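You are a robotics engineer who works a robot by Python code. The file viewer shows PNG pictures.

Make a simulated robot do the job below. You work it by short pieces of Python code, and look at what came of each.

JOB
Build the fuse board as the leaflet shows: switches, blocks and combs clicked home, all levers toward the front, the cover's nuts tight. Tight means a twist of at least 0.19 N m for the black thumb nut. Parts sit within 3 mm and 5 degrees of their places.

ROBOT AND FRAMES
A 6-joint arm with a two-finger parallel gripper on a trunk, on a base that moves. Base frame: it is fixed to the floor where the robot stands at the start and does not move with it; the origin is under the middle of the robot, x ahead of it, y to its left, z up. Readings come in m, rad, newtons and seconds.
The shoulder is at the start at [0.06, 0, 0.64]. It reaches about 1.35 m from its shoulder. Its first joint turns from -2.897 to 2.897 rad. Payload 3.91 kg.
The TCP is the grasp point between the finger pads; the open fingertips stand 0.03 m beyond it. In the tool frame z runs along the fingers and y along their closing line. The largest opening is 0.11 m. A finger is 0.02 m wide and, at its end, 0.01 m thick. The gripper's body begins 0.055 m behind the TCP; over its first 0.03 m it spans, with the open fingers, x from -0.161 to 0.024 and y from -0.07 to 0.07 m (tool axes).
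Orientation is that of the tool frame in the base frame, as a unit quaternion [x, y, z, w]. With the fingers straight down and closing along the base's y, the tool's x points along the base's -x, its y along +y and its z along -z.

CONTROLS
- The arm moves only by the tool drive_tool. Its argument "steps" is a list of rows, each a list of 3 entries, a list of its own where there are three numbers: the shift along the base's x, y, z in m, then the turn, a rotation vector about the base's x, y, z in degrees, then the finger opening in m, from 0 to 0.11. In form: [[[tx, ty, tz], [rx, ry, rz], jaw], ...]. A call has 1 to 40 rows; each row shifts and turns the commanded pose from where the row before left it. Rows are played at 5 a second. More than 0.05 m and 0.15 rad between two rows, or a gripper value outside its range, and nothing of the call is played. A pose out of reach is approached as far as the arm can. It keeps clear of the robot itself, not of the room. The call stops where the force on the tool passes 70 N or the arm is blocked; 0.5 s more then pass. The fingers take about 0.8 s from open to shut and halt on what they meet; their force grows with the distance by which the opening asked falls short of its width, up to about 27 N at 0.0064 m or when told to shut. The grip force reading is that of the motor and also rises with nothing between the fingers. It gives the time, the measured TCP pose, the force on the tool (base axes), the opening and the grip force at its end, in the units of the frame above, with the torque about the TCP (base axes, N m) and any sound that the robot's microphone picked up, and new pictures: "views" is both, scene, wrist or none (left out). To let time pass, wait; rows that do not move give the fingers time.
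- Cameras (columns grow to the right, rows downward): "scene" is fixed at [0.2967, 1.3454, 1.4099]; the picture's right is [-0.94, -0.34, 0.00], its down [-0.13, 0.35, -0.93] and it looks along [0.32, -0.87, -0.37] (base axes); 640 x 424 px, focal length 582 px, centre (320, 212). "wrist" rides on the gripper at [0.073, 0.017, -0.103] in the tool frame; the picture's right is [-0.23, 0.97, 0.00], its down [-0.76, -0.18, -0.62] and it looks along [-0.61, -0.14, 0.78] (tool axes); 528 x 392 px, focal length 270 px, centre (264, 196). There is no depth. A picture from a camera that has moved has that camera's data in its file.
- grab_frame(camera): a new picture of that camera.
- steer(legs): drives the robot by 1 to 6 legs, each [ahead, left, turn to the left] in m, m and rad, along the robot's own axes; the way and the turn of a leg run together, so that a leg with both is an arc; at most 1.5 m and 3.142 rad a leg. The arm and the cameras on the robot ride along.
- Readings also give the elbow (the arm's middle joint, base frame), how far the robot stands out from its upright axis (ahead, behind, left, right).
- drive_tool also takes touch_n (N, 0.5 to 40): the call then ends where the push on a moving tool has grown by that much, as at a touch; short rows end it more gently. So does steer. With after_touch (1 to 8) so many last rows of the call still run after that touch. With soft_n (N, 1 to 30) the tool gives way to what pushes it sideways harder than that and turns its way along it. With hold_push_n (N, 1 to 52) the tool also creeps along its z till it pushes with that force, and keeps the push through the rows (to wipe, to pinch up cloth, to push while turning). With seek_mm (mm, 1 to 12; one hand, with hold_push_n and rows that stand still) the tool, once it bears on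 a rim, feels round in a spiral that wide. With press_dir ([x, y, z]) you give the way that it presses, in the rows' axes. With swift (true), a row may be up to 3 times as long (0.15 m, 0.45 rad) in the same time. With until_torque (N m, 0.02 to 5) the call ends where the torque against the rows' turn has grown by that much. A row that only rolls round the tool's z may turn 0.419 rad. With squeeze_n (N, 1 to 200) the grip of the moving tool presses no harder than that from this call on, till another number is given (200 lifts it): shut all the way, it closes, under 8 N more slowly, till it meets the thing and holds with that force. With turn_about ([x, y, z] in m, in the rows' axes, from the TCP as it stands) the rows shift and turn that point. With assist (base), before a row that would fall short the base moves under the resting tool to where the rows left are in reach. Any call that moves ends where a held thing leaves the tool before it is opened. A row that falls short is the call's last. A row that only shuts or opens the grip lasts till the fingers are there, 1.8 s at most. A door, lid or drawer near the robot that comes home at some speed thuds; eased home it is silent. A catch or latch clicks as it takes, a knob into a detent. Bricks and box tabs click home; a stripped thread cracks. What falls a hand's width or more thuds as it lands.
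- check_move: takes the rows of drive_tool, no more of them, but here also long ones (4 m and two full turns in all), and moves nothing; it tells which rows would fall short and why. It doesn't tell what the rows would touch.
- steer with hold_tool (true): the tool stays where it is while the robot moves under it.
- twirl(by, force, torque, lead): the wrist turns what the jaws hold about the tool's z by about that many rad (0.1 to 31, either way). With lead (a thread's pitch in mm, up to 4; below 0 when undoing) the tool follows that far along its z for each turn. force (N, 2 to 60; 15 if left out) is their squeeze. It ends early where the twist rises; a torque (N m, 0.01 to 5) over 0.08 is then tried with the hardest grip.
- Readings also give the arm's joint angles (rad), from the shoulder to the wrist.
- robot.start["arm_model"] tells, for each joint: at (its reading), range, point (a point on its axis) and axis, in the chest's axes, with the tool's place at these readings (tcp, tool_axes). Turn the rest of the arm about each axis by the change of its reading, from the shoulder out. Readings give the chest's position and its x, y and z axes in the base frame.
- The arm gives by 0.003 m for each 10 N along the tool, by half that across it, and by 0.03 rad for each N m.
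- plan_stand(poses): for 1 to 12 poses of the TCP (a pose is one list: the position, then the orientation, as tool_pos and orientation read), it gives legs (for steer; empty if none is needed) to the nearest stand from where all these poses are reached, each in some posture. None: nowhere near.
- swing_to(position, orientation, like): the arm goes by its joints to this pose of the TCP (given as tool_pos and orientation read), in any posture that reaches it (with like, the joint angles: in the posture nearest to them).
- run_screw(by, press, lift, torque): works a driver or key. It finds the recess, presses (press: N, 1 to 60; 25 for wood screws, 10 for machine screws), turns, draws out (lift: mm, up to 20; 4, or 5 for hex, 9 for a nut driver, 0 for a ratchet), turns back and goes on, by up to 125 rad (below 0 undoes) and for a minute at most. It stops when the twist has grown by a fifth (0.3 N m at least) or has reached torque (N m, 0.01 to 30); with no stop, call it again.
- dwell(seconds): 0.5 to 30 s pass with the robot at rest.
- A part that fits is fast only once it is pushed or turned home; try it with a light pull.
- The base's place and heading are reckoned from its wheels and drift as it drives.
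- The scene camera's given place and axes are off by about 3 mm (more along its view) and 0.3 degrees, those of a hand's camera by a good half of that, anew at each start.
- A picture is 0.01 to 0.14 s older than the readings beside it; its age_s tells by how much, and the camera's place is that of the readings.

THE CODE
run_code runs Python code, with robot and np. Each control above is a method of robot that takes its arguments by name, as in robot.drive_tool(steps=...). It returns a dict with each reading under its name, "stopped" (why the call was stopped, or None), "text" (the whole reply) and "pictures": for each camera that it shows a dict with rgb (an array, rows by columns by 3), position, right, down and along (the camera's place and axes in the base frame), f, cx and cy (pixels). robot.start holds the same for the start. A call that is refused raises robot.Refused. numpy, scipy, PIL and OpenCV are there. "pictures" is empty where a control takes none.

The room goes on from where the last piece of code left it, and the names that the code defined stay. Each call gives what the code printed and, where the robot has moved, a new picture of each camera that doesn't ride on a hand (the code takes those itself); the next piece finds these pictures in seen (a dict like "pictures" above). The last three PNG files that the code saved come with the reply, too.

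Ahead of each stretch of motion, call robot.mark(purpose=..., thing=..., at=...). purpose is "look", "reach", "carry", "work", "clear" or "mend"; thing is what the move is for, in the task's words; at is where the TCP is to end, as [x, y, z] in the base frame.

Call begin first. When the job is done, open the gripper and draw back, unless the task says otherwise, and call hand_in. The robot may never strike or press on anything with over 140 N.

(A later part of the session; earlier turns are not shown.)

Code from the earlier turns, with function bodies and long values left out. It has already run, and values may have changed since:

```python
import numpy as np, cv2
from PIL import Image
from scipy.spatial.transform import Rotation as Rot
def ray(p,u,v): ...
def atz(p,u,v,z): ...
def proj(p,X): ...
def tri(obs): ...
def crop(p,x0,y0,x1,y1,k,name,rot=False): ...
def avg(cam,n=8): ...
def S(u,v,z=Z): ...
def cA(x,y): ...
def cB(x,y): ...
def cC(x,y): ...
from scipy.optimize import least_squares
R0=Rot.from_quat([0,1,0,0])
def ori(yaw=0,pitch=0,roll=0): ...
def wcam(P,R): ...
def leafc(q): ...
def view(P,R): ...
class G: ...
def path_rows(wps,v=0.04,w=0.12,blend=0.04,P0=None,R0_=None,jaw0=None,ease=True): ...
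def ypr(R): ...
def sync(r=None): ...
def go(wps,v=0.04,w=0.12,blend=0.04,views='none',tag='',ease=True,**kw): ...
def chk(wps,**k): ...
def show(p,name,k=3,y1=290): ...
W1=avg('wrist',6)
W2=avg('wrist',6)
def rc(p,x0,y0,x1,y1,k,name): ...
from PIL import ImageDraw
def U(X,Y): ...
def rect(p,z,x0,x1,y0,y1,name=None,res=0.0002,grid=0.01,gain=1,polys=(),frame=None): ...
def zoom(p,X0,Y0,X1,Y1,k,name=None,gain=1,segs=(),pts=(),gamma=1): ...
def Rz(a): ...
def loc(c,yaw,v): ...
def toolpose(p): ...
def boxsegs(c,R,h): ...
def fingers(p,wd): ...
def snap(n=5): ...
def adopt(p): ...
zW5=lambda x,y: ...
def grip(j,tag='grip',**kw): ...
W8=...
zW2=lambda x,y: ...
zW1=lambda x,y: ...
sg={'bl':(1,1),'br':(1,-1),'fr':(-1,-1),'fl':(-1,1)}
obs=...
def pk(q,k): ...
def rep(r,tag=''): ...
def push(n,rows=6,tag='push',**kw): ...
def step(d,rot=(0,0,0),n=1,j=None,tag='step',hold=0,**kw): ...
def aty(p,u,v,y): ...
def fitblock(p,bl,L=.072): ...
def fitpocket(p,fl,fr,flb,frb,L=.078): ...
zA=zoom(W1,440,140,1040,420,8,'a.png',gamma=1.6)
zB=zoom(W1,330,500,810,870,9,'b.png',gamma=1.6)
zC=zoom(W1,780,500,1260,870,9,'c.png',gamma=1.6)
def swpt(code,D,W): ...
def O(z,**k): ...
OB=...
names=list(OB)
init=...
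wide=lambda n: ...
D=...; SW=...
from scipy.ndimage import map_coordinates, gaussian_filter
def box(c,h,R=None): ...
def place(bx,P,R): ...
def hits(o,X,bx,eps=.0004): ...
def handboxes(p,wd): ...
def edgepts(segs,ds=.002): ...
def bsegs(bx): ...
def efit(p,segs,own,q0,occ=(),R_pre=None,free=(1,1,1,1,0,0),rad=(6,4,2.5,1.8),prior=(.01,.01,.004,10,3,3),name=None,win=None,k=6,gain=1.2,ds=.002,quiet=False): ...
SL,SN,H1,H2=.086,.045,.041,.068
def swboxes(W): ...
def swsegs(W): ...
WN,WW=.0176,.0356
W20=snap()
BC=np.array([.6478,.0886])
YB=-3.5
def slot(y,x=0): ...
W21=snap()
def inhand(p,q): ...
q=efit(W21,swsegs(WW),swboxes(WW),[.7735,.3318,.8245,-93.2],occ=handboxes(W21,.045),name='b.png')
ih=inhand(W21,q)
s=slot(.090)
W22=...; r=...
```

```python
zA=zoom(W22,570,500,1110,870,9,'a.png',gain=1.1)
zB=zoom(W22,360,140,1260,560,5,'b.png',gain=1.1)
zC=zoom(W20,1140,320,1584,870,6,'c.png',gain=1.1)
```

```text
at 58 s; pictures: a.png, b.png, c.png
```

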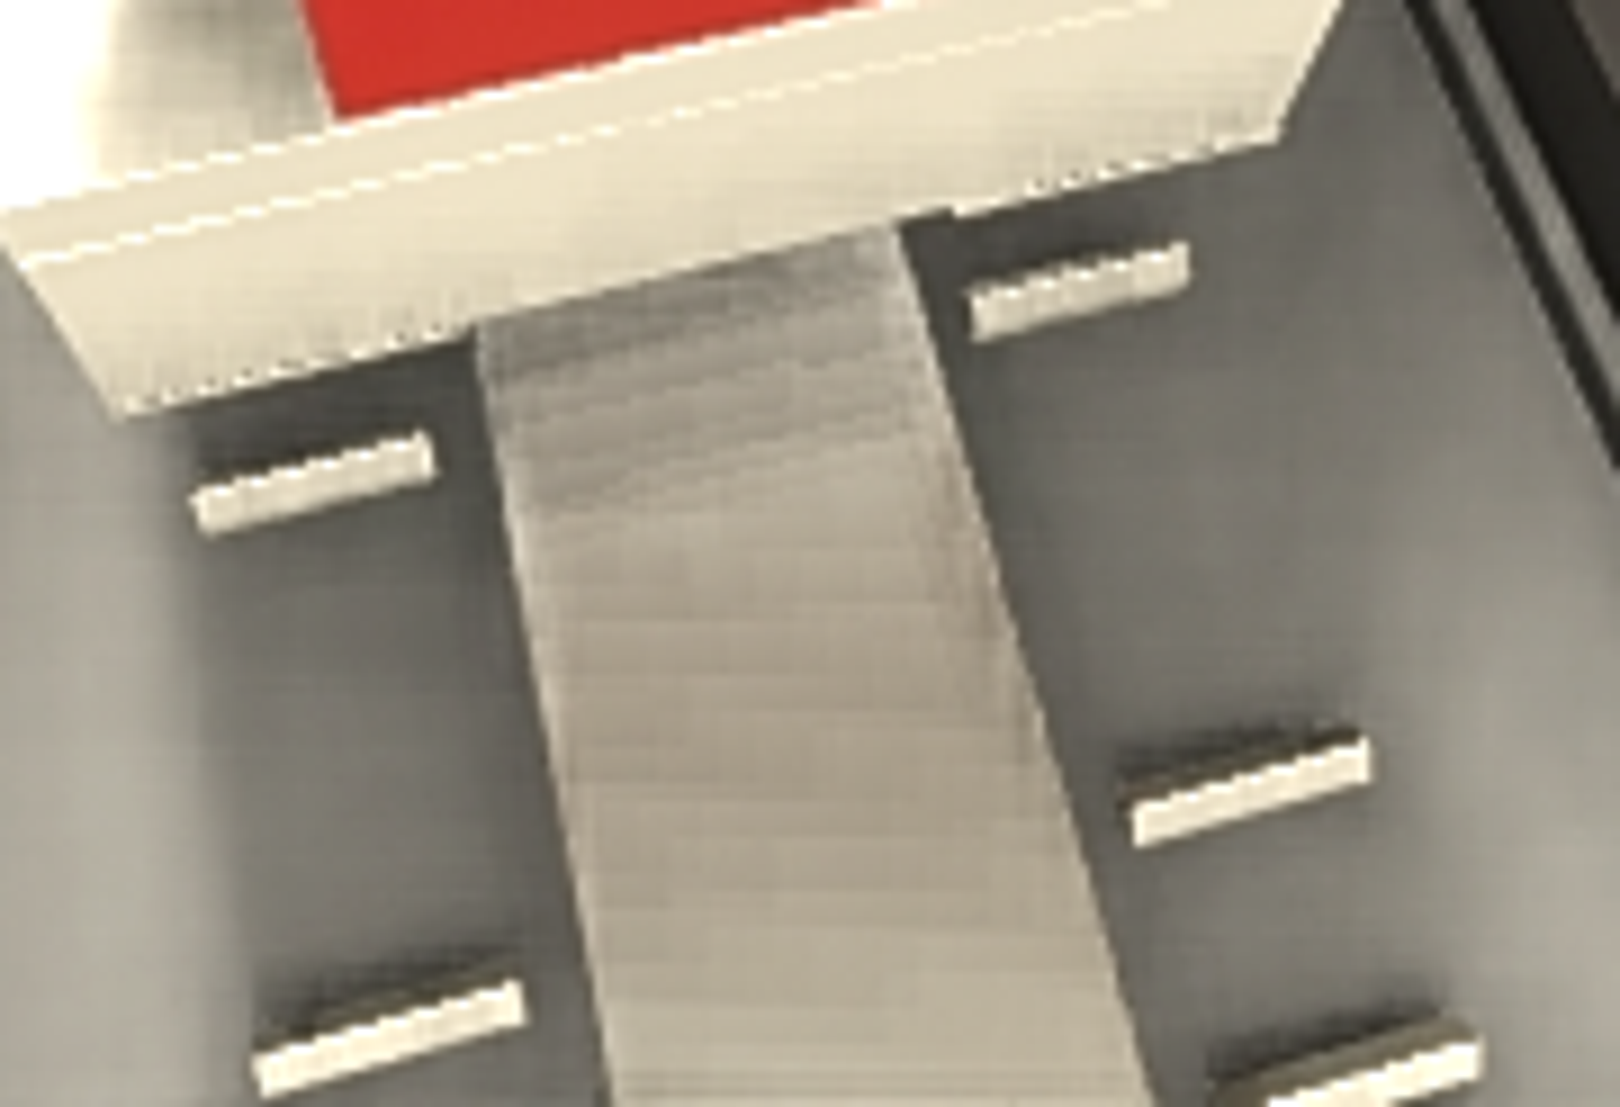

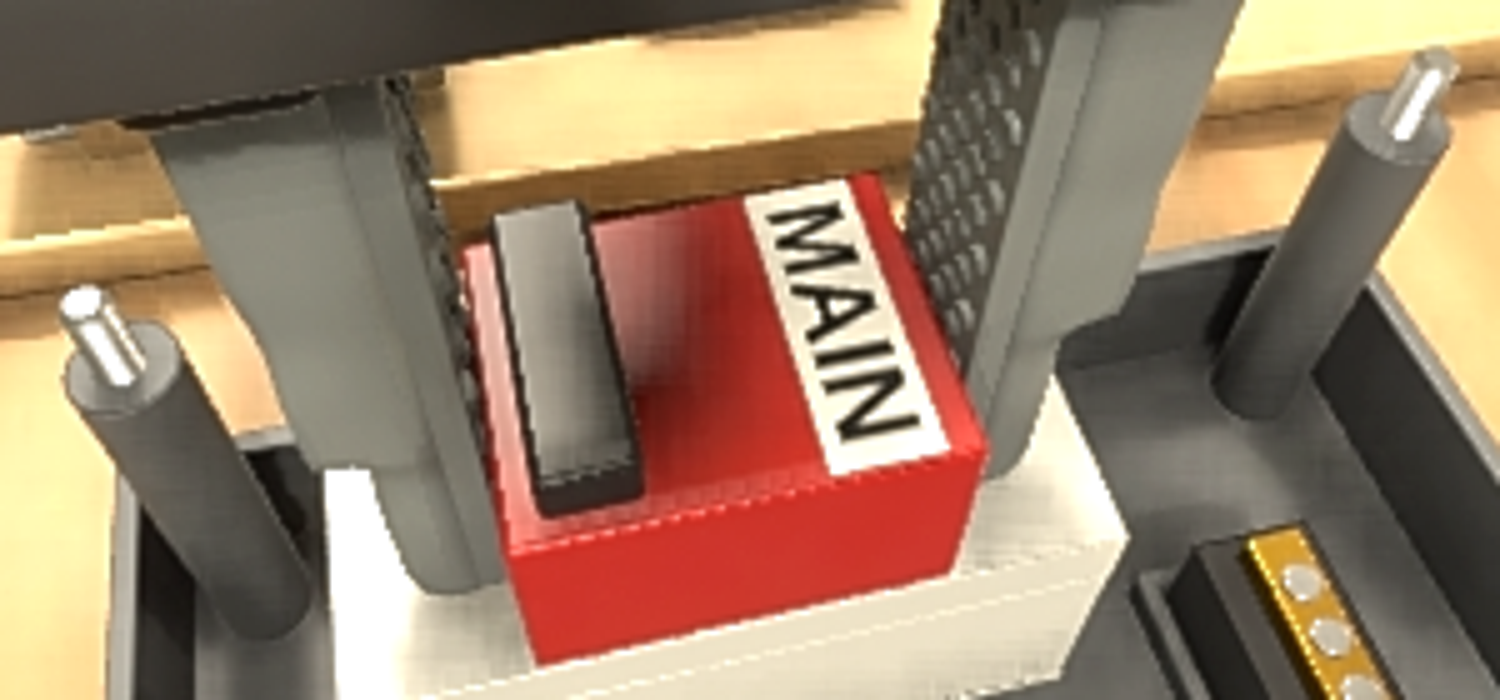

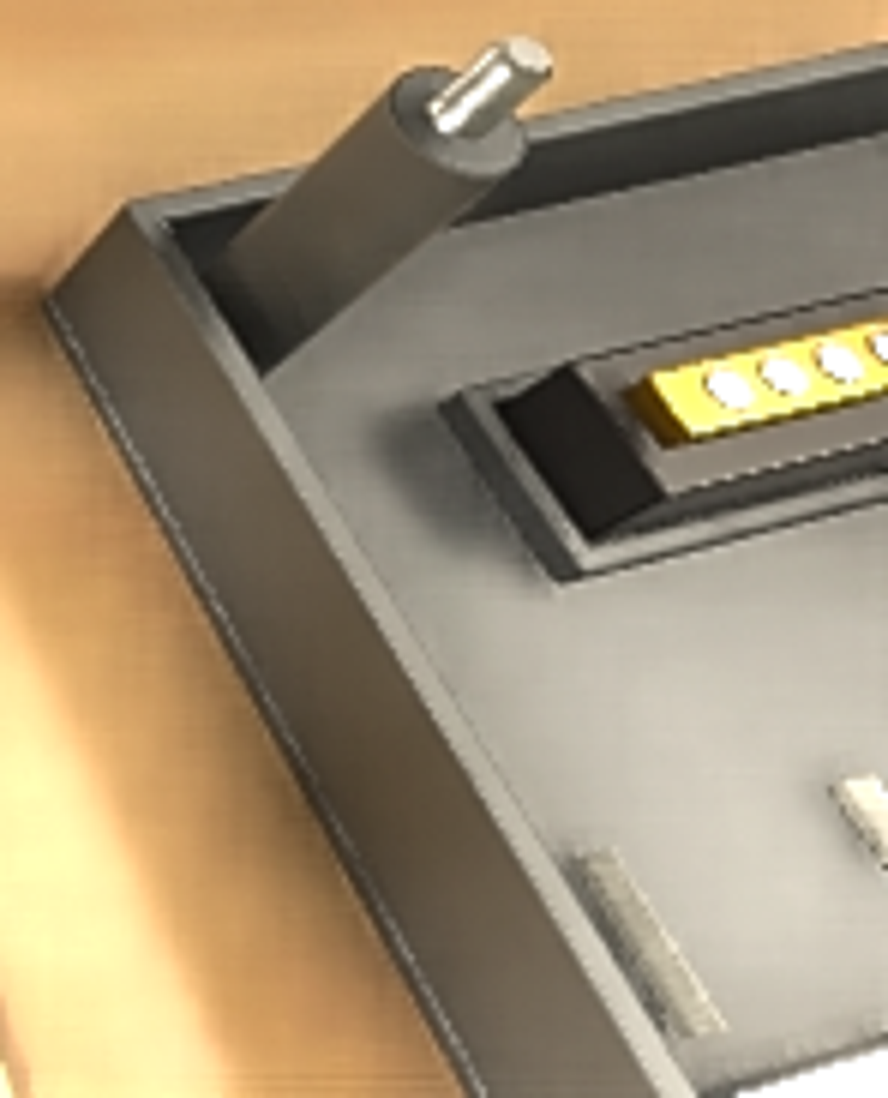

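```python
pn=['x','y','z','yaw','rw','rl','hr','r0','r1','gw','gh','pitch','sf','sb','sy','sz','pz','wf','wb','wy','wz','bz','px','py','pw','pl','ph']
p0=dict(x=.6478,y=.0886,z=.8245,yaw=-3.5,rw=.0175,rl=.114,hr=.0075,r0=.021,r1=.04,gw=.0025,gh=.003,pitch=.018,sf=-.06,sb=.106,sy=.12,sz=.074,pz=.06,wf=-.077,wb=.122,wy=.134,wz=.022,bz=-.006,px=.08,py=.052,pw=.012,pl=.039,ph=.006)
rg=lambda k,s,e,foot=0:(lambda m:[s*(m['r1'] if e else m['r0']),k*m['pitch']+foot*m['gw'],0 if foot else m['gh']])
stud=lambda b,l,top=1:(lambda m:[m['sb'] if b else m['sf'],m['sy']*(1 if l else -1),m['sz'] if top else m['pz']])
wall=lambda b,l,top=1:(lambda m:[m['wb'] if b else m['wf'],m['wy']*(1 if l else -1),m['wz'] if top else m['bz']])
rail=lambda b,l:(lambda m:[m['rw']*(1 if b else -1),m['rl']*(1 if l else -1),m['hr']])
pock=lambda k:(lambda m:[m['px']+sg[k[3:]][0]*m['pw'],m['py']*(1 if k[1]=='L' else -1)+sg[k[3:]][1]*m['pl'],m['ph']])
VW={'1':W1,'2':W2,'20':W20,'22':W22,'8':W8}
ob=[('22',rg(4,-1,1),zA(191,497)),('22',rg(4,-1,0),zA(428,432)),('22',rg(4,-1,1,-1),zA(207,538)),('22',rg(4,-1,0,-1),zA(437,471)),
('22',rg(4,1,0),zA(969,298)),('22',rg(4,1,1),zA(1187,242)),('22',rg(4,1,0,-1),zA(977,343)),('22',rg(4,1,1,-1),zA(1191,279)),
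('22',rg(2,1,0),zA(1128,806)),('22',rg(2,1,1),zA(1367,737)),('22',rg(2,1,0,-1),zA(1139,849)),('22',rg(2,1,1,-1),zA(1373,776)),
('22',rg(2,-1,1),zA(251,1058)),('22',rg(2,-1,0),zA(518,980)),('22',rg(2,-1,1,-1),zA(265,1101)),('22',rg(2,-1,0,-1),zA(526,1020)),
('22',stud(0,1),zB(83,303)),('22',stud(1,1),zB(1436,64)),('22',stud(0,1,0),zB(122,368)),('22',stud(1,1,0),zB(1398,129)),
('20',stud(1,1),zC(526,55)),('20',stud(1,1,0),zC(458,123)),('20',wall(1,1),zC(131,203)),('20',wall(1,1,0),zC(47,303)),('20',pock('pL_fl'),zC(581,574)),('20',pock('pL_bl'),zC(459,390)),
('1',stud(0,1),zW1(808,926)),('1',stud(0,1,0),zW1(762,974)),('1',stud(1,0),zW1(1075,58)),('1',stud(1,0,0),zW1(1038,102)),('1',wall(0,1),zW1(632,1208)),('1',wall(0,1,0),zW1(548,1287)),('1',rail(1,1),zW1(314,770)),('1',rail(0,1),zW1(432,918)),
('2',stud(0,0),U(1349,649)),('2',stud(0,0,0),U(1323,662)),('2',stud(1,0),U(1056,192)),('2',stud(1,0,0),U(1048,216)),('2',wall(0,0),U(1327,742)),
('2',rail(1,1),zW2(61,646)),('2',rail(0,1),zW2(56,868)),('2',rail(1,0),zW2(1279,378)),('2',rail(0,0),zW2(1370,551))]
for k,a,b in ((6,(102,520),(96,1026)),(4,(299,474),(331,966)),(2,(490,434),(561,908)),(0,(678,396),(781,852)),(-1,(769,376),(888,826)),(-3,(946,340),(1098,773)),(-6,(1204,285),(1396,698))):
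    ob+=[('2',rg(k,1,1),zW2(*a)),('2',rg(k,-1,1),zW2(*b))]
for p,k,uv in obs: ob.append(({id(W1):'1',id(W2):'2',id(W8):'8'}[id(p)],pock(k),uv))
ob+=[('8',rail(1,0),U(1226,735))]
lines=[('22',rail(0,1),rail(0,0),zA(476,325)),('22',rail(0,1),rail(0,0),zA(613,1107)),('22',rail(1,1),rail(1,0),zA(895,222)),('22',rail(1,1),rail(1,0),zA(1157,1107))]
def pert(p,d):
    R=Rot.from_rotvec(d[3:]); c=dict(p); c['position']=np.array(p['position'])+d[:3]
    for k in ('right','down','along'): c[k]=R.apply(p[k])
    return c
def res(v):
    m=dict(zip(pn,v)); dv=v[len(pn):].reshape(-1,6); cs={k:pert(p,dv[i]) for i,(k,p) in enumerate(VW.items())}
    Wd=lambda f:loc([m['x'],m['y'],m['z']],m['yaw'],f(m))
    o=[(proj(cs[k],Wd(f))-uv)/.35 for k,f,uv in ob]
    for k,f,g,uv in lines:
        a,b=proj(cs[k],Wd(f)),proj(cs[k],(Wd(f)+Wd(g))/2); t=(b-a)/np.linalg.norm(b-a); o.append([(t[0]*(uv[1]-a[1])-t[1]*(uv[0]-a[0]))/.25])
    o.append((dv/np.array([.001]*3+[.002]*3)).ravel()); return np.concatenate(o)
r=least_squares(res,np.r_[[p0[k] for k in pn],np.zeros(6*len(VW))],loss='soft_l1',x_scale='jac')
M=dict(zip(pn,r.x)); print({k:round(v,4) for k,v in M.items()}); print(r.x[len(pn):].reshape(-1,6)); print(np.std(r.fun),np.abs(r.fun).max())
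```

```text
{'x': np.float64(0.647), 'y': np.float64(0.0896), 'z': np.float64(0.8307), 'yaw': np.float64(-3.5131), 'rw': np.float64(0.0171), 'rl': np.float64(0.1123), 'hr': np.float64(0.0049), 'r0': np.float64(0.0217), 'r1': np.float64(0.0398), 'gw': np.float64(0.0023), 'gh': np.float64(0.0027), 'pitch': np.float64(0.0178), 'sf': np.float64(-0.0648), 'sb': np.float64(0.1047), 'sy': np.float64(0.1202), 'sz': np.float64(0.0762), 'pz': np.float64(0.0634), 'wf': np.float64(-0.0788), 'wb': np.float64(0.119), 'wy': np.float64(0.1335), 'wz': np.float64(0.0243), 'bz': np.float64(-0.0058), 'px': np.float64(0.08), 'py': np.float64(0.0518), 'pw': np.float64(0.0121), 'pl': np.float64(0.038), 'ph': np.float64(0.0026)}
[[-0.0008 -0.0005  0.0004 -0.001  -0.0008 -0.0006]
 [-0.0004  0.0003 -0.0004 -0.0006 -0.0015 -0.0008]
 [ 0.0003 -0.0001  0.0004 -0.0002 -0.0003  0.0005]
 [ 0.0014  0.002  -0.0001  0.     -0.0031 -0.0004]
 [-0.0001 -0.0007 -0.0003 -0.0004  0.0001  0.0006]]
0.9394139517235376 3.604818109661088
at 58 s; pictures: none, as the robot has not moved
```

```python
PT=M['pitch']; RK=[6,4,2,1,0,-1,-3,-4,-5,-6]
def basesegs(side=-1):
    s=[]
    for sx in (-1,1):
        s.append(np.array([[sx*M['rw'],-M['rl'],M['hr']],[sx*M['rw'],M['rl'],M['hr']]]))
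        for k in RK:
            y=k*PT
            s.append(np.array([[sx*M['r0'],y+side*M['gw'],0],[sx*M['r1'],y+side*M['gw'],0]]))
            s.append(np.array([[sx*M['r0'],y,M['gh']],[sx*M['r1'],y,M['gh']]]))
    s.append(np.array([[-M['rw'],-M['rl'],M['hr']],[M['rw'],-M['rl'],M['hr']]]))
    return s
BQ=np.array([M['x'],M['y'],M['z'],M['yaw']]); BC=BQ[:2].copy()
SEAT=BQ[2]-.003
PLACED=[]
def rel_to_slot(p,W,ih,ky,tag='a'):
    Rh=p['R']*R0.inv(); P=p['P']+Rh.apply(ih[0]); e=(Rh*ih[1]).as_euler('ZYX',degrees=True)
    hb=handboxes(p,.045)
    qs=efit(p,swsegs(W),swboxes(W),[*P,*e],occ=hb,rad=(3,2,1.5),prior=(.002,.002,.0003,2,1,1),name='a.png')
    own=place(swboxes(W),qs[:3],Rot.from_euler('ZYX',qs[3:],degrees=True))
    qb=efit(p,basesegs(),[],BQ,occ=hb+own+PLACED,rad=(5,3,2,1.5),prior=(.003,.003,.0007,2,1,1),name='b.png',ds=.003)
    tgt=loc(qb[:3],qb[3],[0,ky*PT,0]); d=tgt-qs[:3]; print('switch',qs,'target',tgt,'d',d,'dyaw',round(qb[3]-qs[3],2))
    return d,qb[3]-qs[3],qs,qb
d,dy,qs,qb=rel_to_slot(W22,WW,ih,5)
```

```text
fit [ 0.6513  0.1777  0.8517 -4.0943 -0.1534  0.009 ] n 193 / 205 med 0.29
fit [ 0.6448  0.09    0.8326 -3.6559  0.      0.    ] n 80 / 92 med 0.25
switch [ 0.6513  0.1777  0.8517 -4.0943 -0.1534  0.009 ] target [0.6505 0.1787 0.8326] d [-0.0008  0.001  -0.0192] dyaw 0.44
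at 58 s; pictures: a.png, b.png
```

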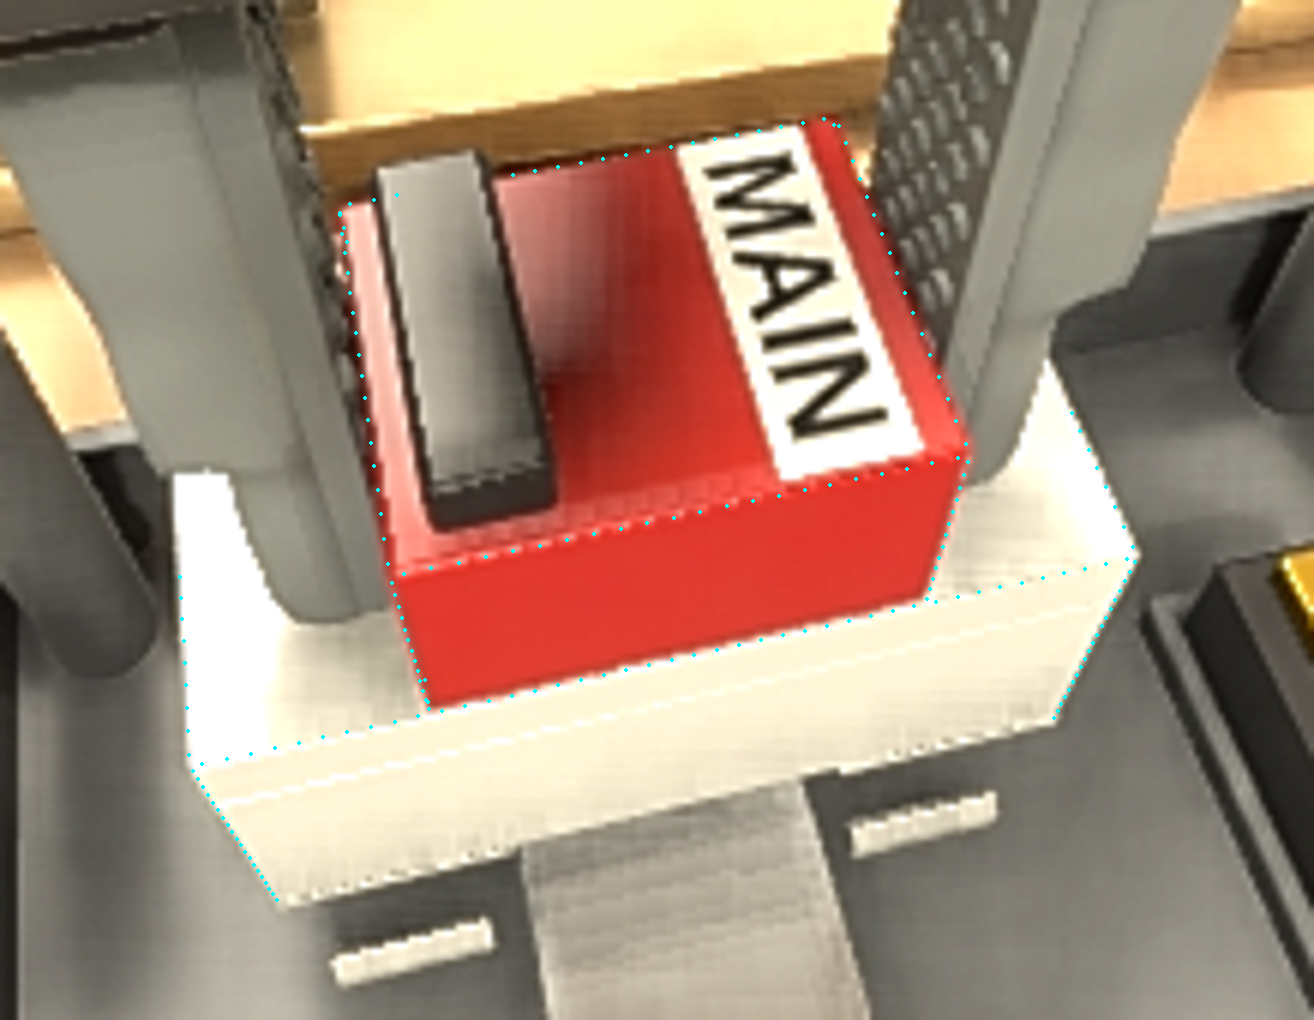

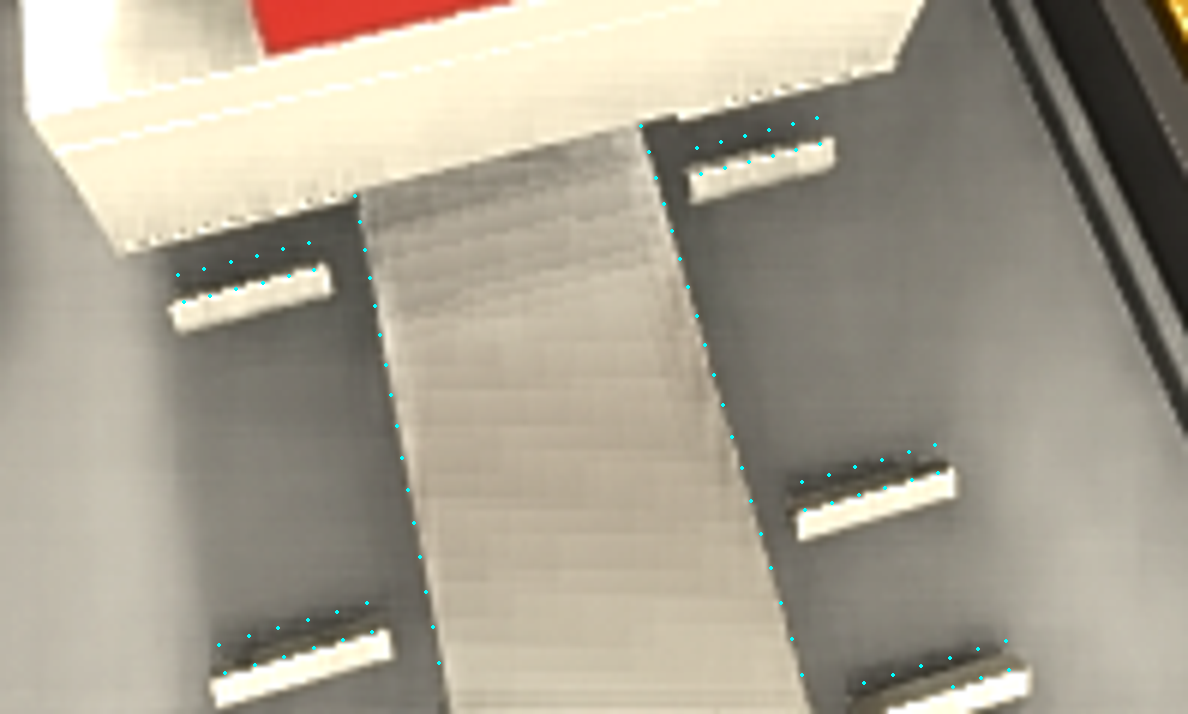

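```python
def fitbase(p,occ,name='b.png'):
    gray=p['rgb'].astype(float).mean(-1)
    X=np.array([[sx*x,k*PT-M['gw']/2,M['gh']/2] for k in RK for sx in (-1,1) for x in (.025,.029,.033,.037)])
    Xw=loc(BQ[:3],BQ[3],X); uv=proj(p,Xw); vis=~hits(np.array(p['position']),Xw,occ,eps=-.003)&(uv[:,1]>8)&(uv[:,1]<280)&(uv[:,0]>8)&(uv[:,0]<520)
    best=[]
    for dy in np.arange(-.007,.007,.00025):
        f=lambda o:(lambda u:map_coordinates(gray,[u[:,1]-.5,u[:,0]-.5],order=1,mode='nearest'))(proj(p,Xw[vis]+Rz(BQ[3]).apply([0,dy+o,0])))
        best.append((np.mean(f(0)+.5*f(.0008)+.5*f(-.0008)-f(.003)-f(-.003)),dy))
    dy=max(best)[1]; q0=BQ.copy(); q0[:3]+=Rz(BQ[3]).apply([0,dy,0]); print('pre dy',round(dy,4),vis.sum())
    rl=[s for s in basesegs() if abs(s[0][1]-s[1][1])>.1]
    q0=efit(p,rl,[],q0,occ=occ,free=(1,0,0,1,0,0),rad=(5,3),prior=(.003,.003,.0007,2,1,1),ds=.003,quiet=True)
    return efit(p,basesegs(),[],q0,occ=occ,rad=(1.6,1.3),prior=(.003,.003,.0005,2,1,1),name=name,ds=.003)
def rel_to_slot(p,W,ih,ky):
    Rh=p['R']*R0.inv(); P=p['P']+Rh.apply(ih[0]); e=(Rh*ih[1]).as_euler('ZYX',degrees=True)
    hb=handboxes(p,.045)
    qs=efit(p,swsegs(W),swboxes(W),[*P,*e],occ=hb,rad=(3,2,1.5),prior=(.002,.002,.0003,2,1,1),name='a.png')
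    own=place(swboxes(W),qs[:3],Rot.from_euler('ZYX',qs[3:],degrees=True))
    qb=fitbase(p,hb+own+PLACED)
    tgt=loc(qb[:3],qb[3],[0,ky*PT,0]); d=tgt-qs[:3]; print('switch',qs,'target',tgt,'d',d,'dyaw',round(qb[3]-qs[3],2))
    return d,qb[3]-qs[3],qs,qb
d,dy,qs,qb=rel_to_slot(W22,WW,ih,5)
```

```text
fit [ 0.6513  0.1777  0.8517 -4.0943 -0.1534  0.009 ] n 193 / 205 med 0.29
pre dy -0.002 17
fit [ 0.6449  0.0876  0.8309 -3.5666  0.      0.    ] n 84 / 84 med 0.11
switch [ 0.6513  0.1777  0.8517 -4.0943 -0.1534  0.009 ] target [0.6505 0.1763 0.8309] d [-0.0009 -0.0014 -0.0208] dyaw 0.53
at 58 s; pictures: a.png, b.png
```

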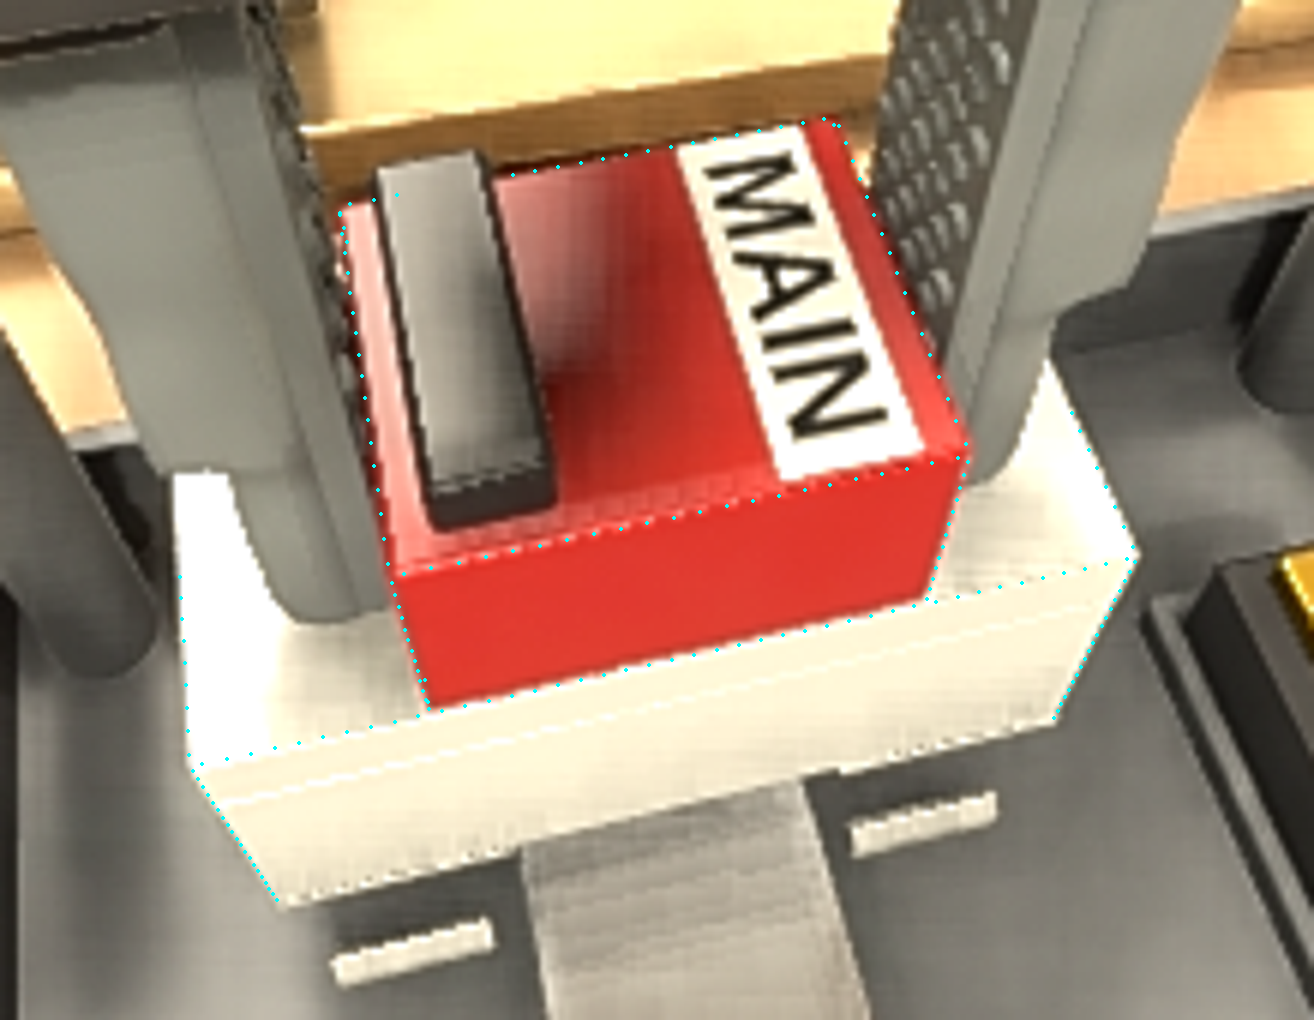

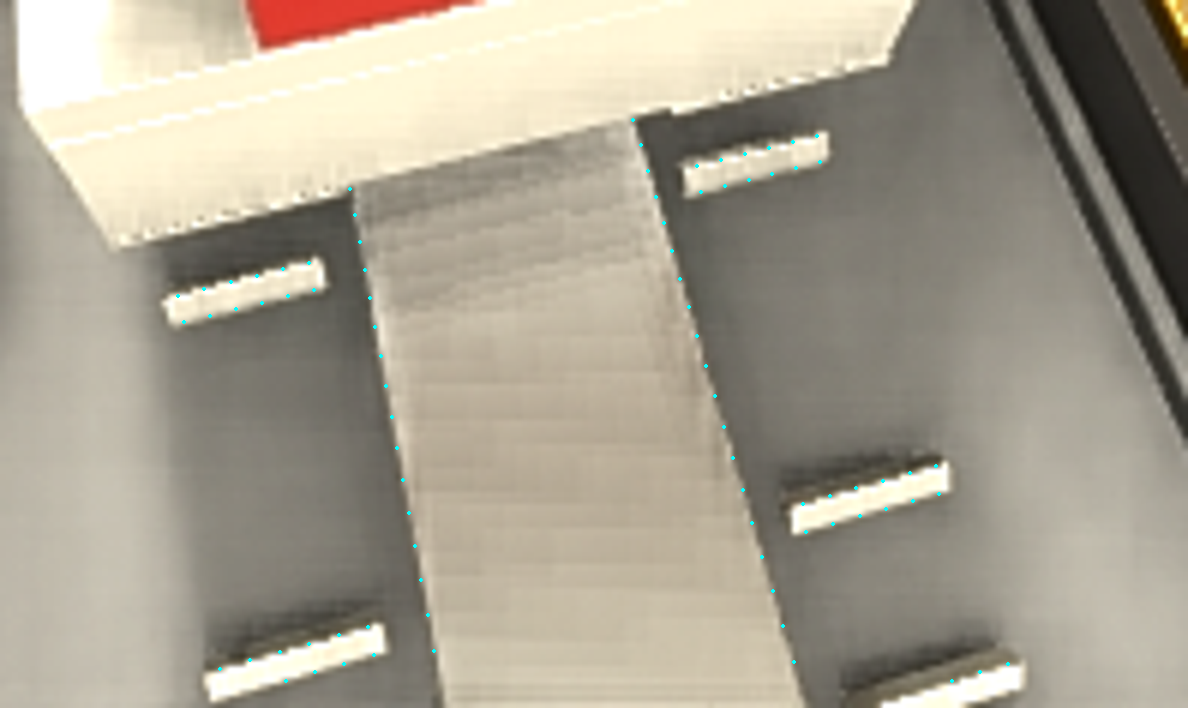

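```python
def seat(p,d,dy,thing,touch=12,extra=.009,lev=(0,0)):
    adopt(p); P=p['P']+np.r_[d[:2],0]; e=ypr(p['R']); R=ori(e[0]+dy,*lev)
    robot.mark(purpose='work',thing=thing,at=[P[0],P[1],P[2]+d[2]-.003])
    return go([(P+[0,0,min(d[2]+.013,-.003)],R,None),(P+[0,0,d[2]-.003-extra],None,None)],v=.004,blend=.002,touch_n=touch)
r=seat(W22,d,dy,'red MAIN switch onto the rail')
W23=snap(); show(W23,'c.png')
d,dy,qs,qb=rel_to_slot(W23,WW,ih,5)
```

```text
t 60.0 pos [0.6539, 0.1764, 0.9087] ypr [87.08 -0.    0.16] F [0.4, -0.2, -0.3] M [-0.02, 0.02, 0.01] w 0.0446 gf 27.0 | stop: stopped in row 9: the force on the tool changed by as much as was asked; the commanded pose now lies on the row's line, as far along as the tool got | {'stopped in row 9': "the force on the tool changed by as much as was asked; the commanded pose now lies on the row's line, as far along as the tool got"}
cam-derived [0.6504 0.1764 0.9091] [87.23  0.08  0.26]  cmd [0.6539 0.1764 0.9087] [87.08 -0.    0.16]
fit [ 0.6502  0.1759  0.8337 -3.0464 -0.0105 -0.0301] n 195 / 205 med 0.28
pre dy -0.0017 12
fit [ 0.6445  0.0879  0.8308 -3.5483  0.      0.    ] n 81 / 83 med 0.11
switch [ 0.6502  0.1759  0.8337 -3.0464 -0.0105 -0.0301] target [0.65   0.1766 0.8308] d [-0.0002  0.0007 -0.0029] dyaw -0.5
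at 60 s; pictures: scene, c.png, a.png, b.png
```

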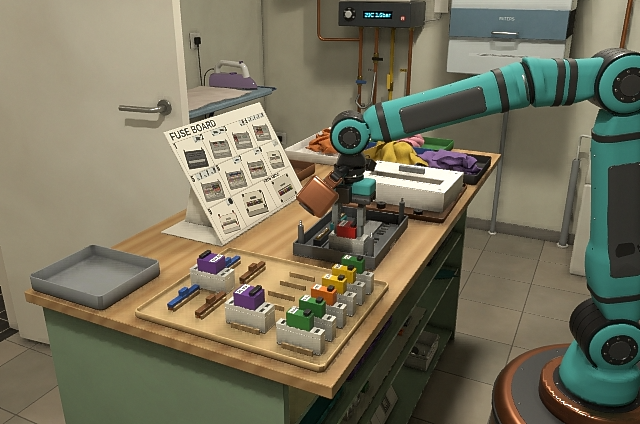

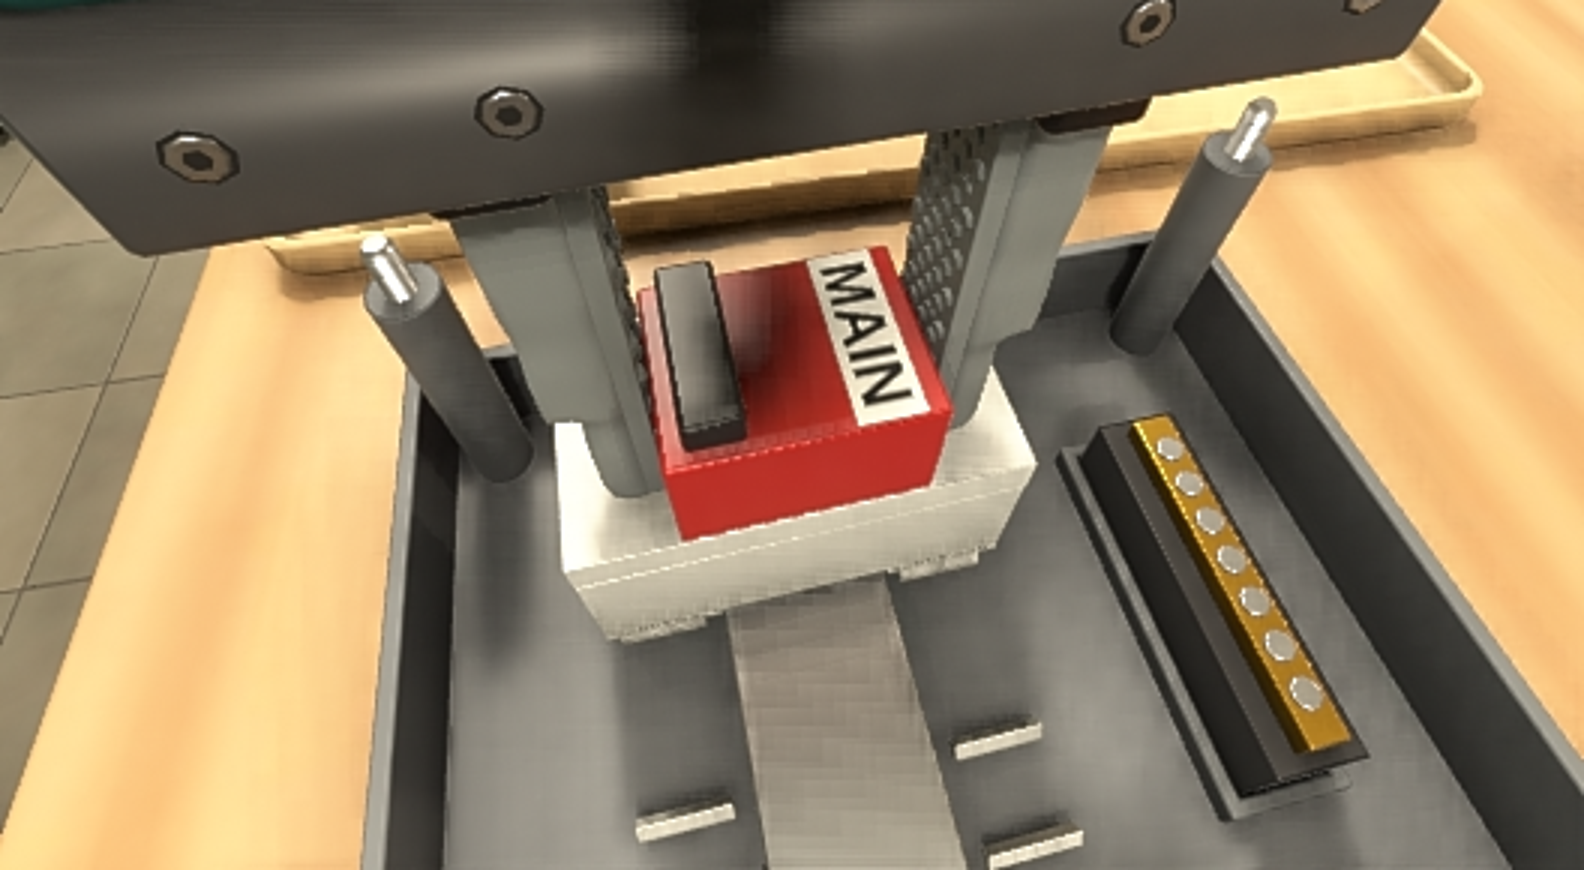

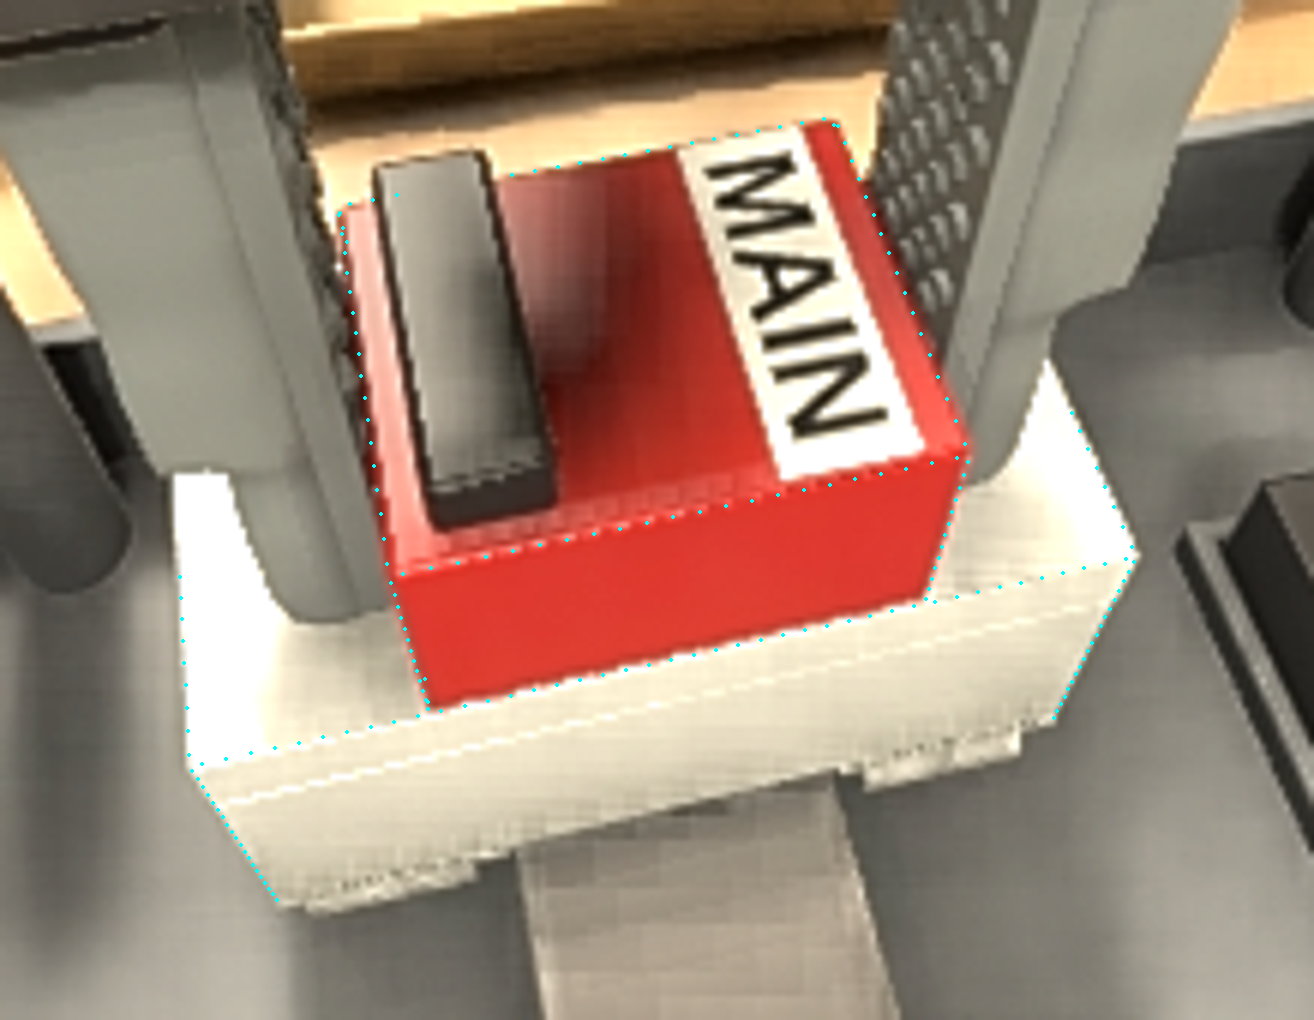

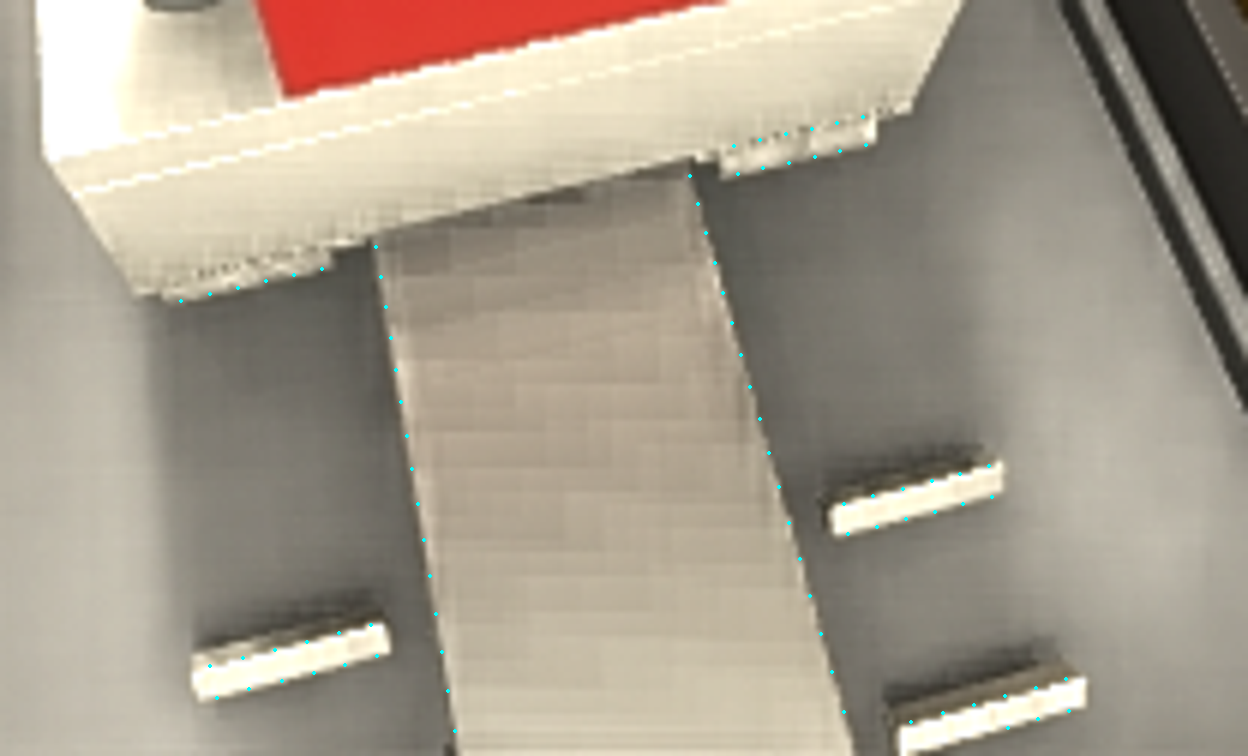

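```python
r=robot.drive_tool(steps=[[[0,.0004,0],[0,0,-.25],0]]+[[[0,0,0],[0,0,0],0]]*5,hold_push_n=25); sync(r); rep(r,'push')
W24=snap()
d,dy,qs,qb=rel_to_slot(W24,WW,ih,5)
```

```text
push t 61.6 pos [0.6535, 0.1765, 0.9079] ypr [86.92 -0.33  0.32] F [2.0, 3.7, 23.2] M [-0.08, 0.18, 0.19] w 0.0446 gf 26.5 | stop: None | {'mean force': [1.78, 2.0, 19.48]}
cam-derived [0.6523 0.1786 0.9074] [87.02 -0.24  0.26]  cmd [0.6535 0.1765 0.9079] [86.92 -0.33  0.32]
fit [ 0.6519  0.1775  0.8327 -3.1691 -0.014  -0.3466] n 189 / 205 med 0.31
pre dy -0.0007 10
fit [ 0.6461  0.0888  0.8301 -3.58    0.      0.    ] n 87 / 89 med 0.12
switch [ 0.6519  0.1775  0.8327 -3.1691 -0.014  -0.3466] target [0.6516 0.1775 0.8301] d [-0.0003  0.     -0.0025] dyaw -0.41
at 62 s; pictures: scene, a.png, b.png
```

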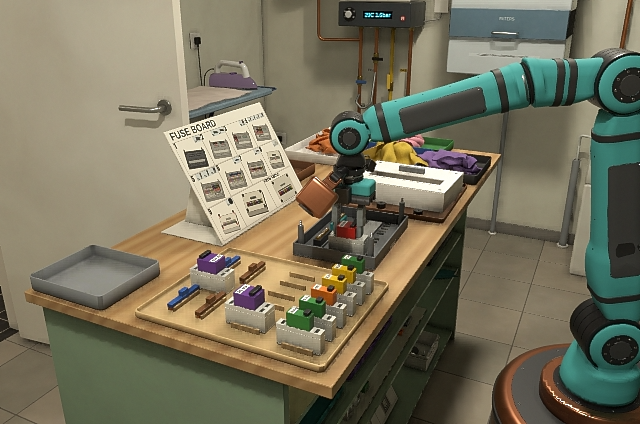

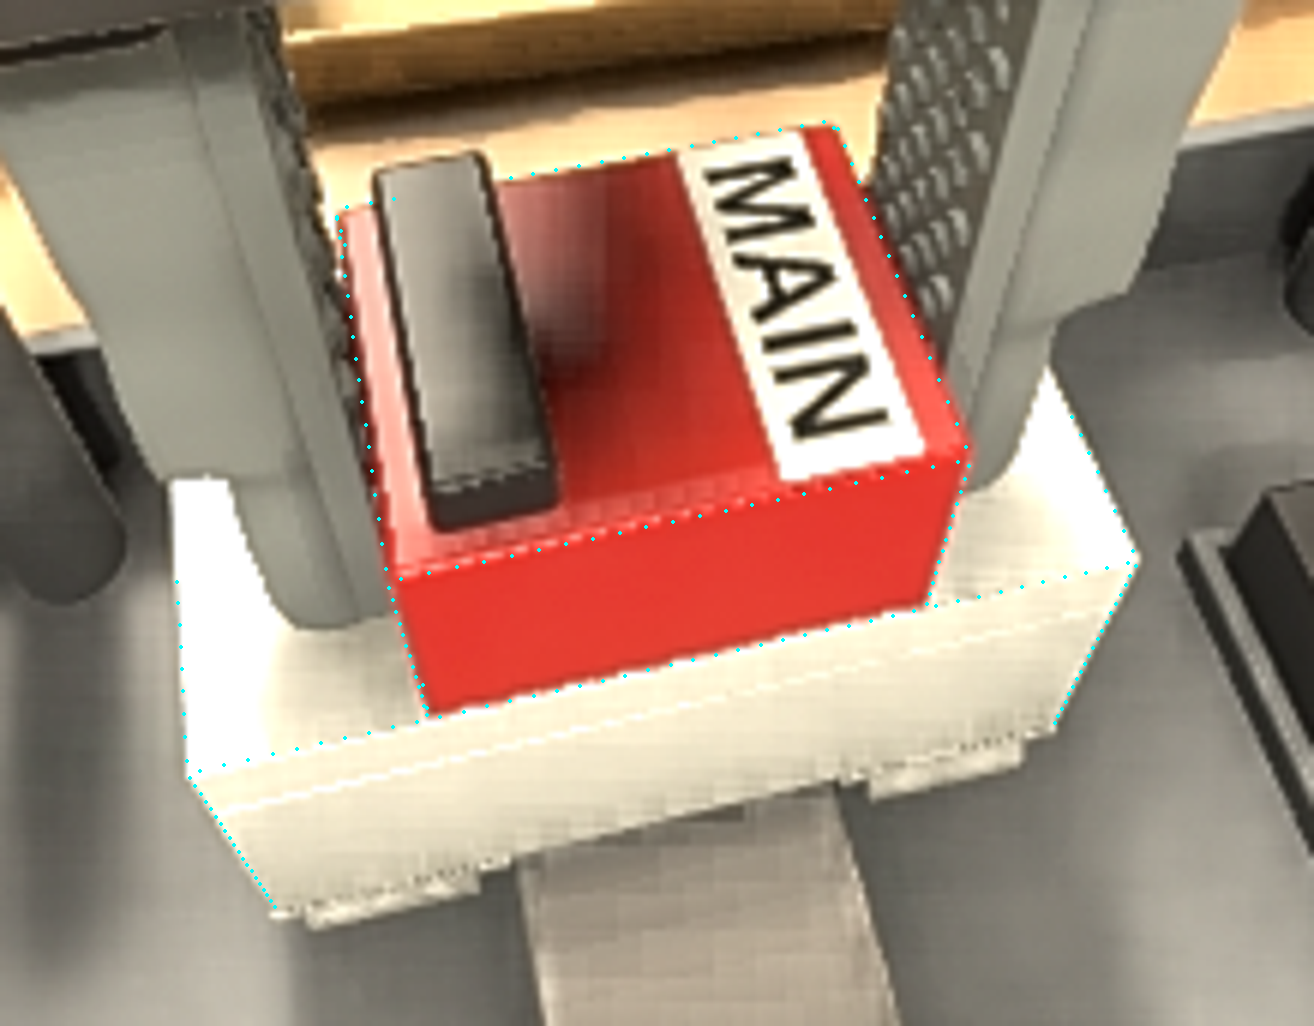

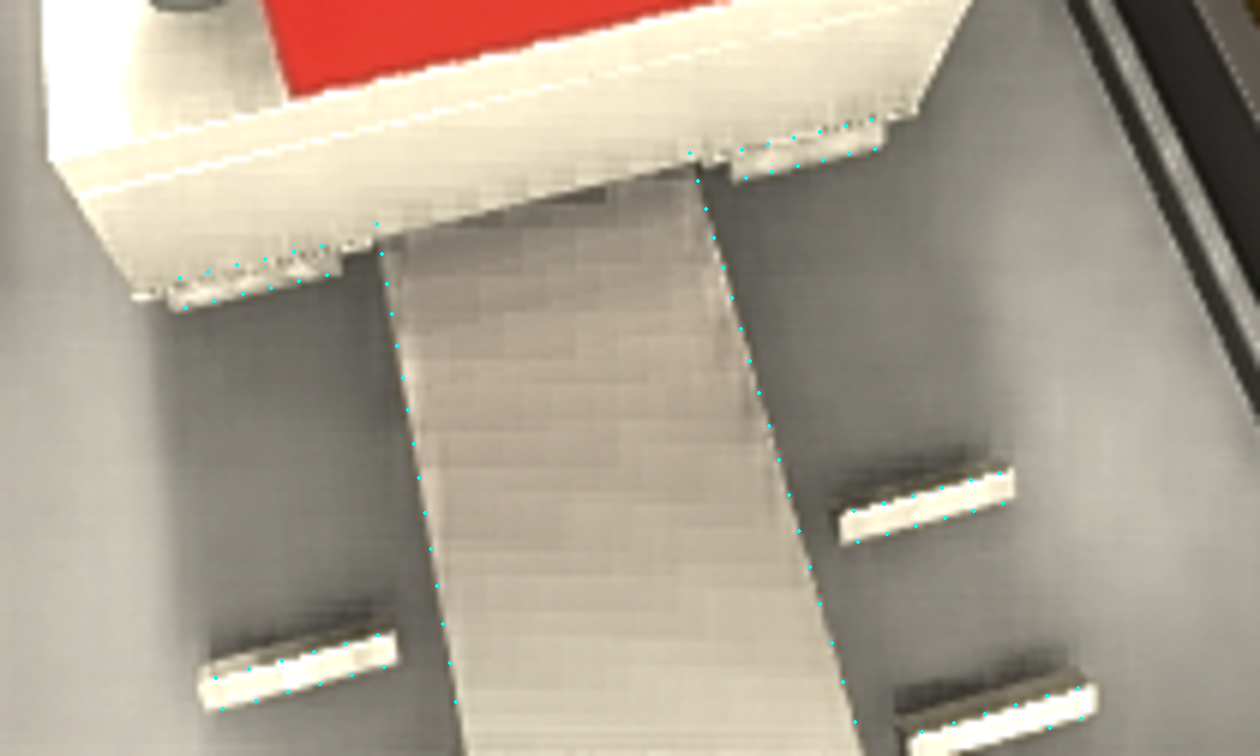

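```python
r=robot.drive_tool(steps=[[[.0003,.0007,0],[0,0,.3],0]]+[[[0,0,0],[0,0,0],0]]*5,hold_push_n=35); sync(r); rep(r,'push')
W25=snap()
d,dy,qs,qb=rel_to_slot(W25,WW,ih,5)
```

```text
push t 63.0 pos [0.6546, 0.1775, 0.9064] ypr [87.24  0.4   0.09] F [4.0, 5.8, 32.0] M [-0.19, 0.25, 0.11] w 0.0445 gf 27.0 | stop: None | {'mean force': [2.88, 5.14, 31.07]}
cam-derived [0.6523 0.1784 0.9061] [87.24  0.16  0.1 ]  cmd [0.6546 0.1775 0.9064] [87.24  0.4   0.09]
fit [ 0.652   0.1776  0.8322 -3.2693 -0.1747  0.0545] n 165 / 198 med 0.42
pre dy -0.002 9
fit [ 0.6458  0.0875  0.8306 -3.5757  0.      0.    ] n 77 / 83 med 0.12
switch [ 0.652   0.1776  0.8322 -3.2693 -0.1747  0.0545] target [0.6513 0.1762 0.8306] d [-0.0007 -0.0014 -0.0017] dyaw -0.31
at 63 s; pictures: scene, a.png, b.png
```

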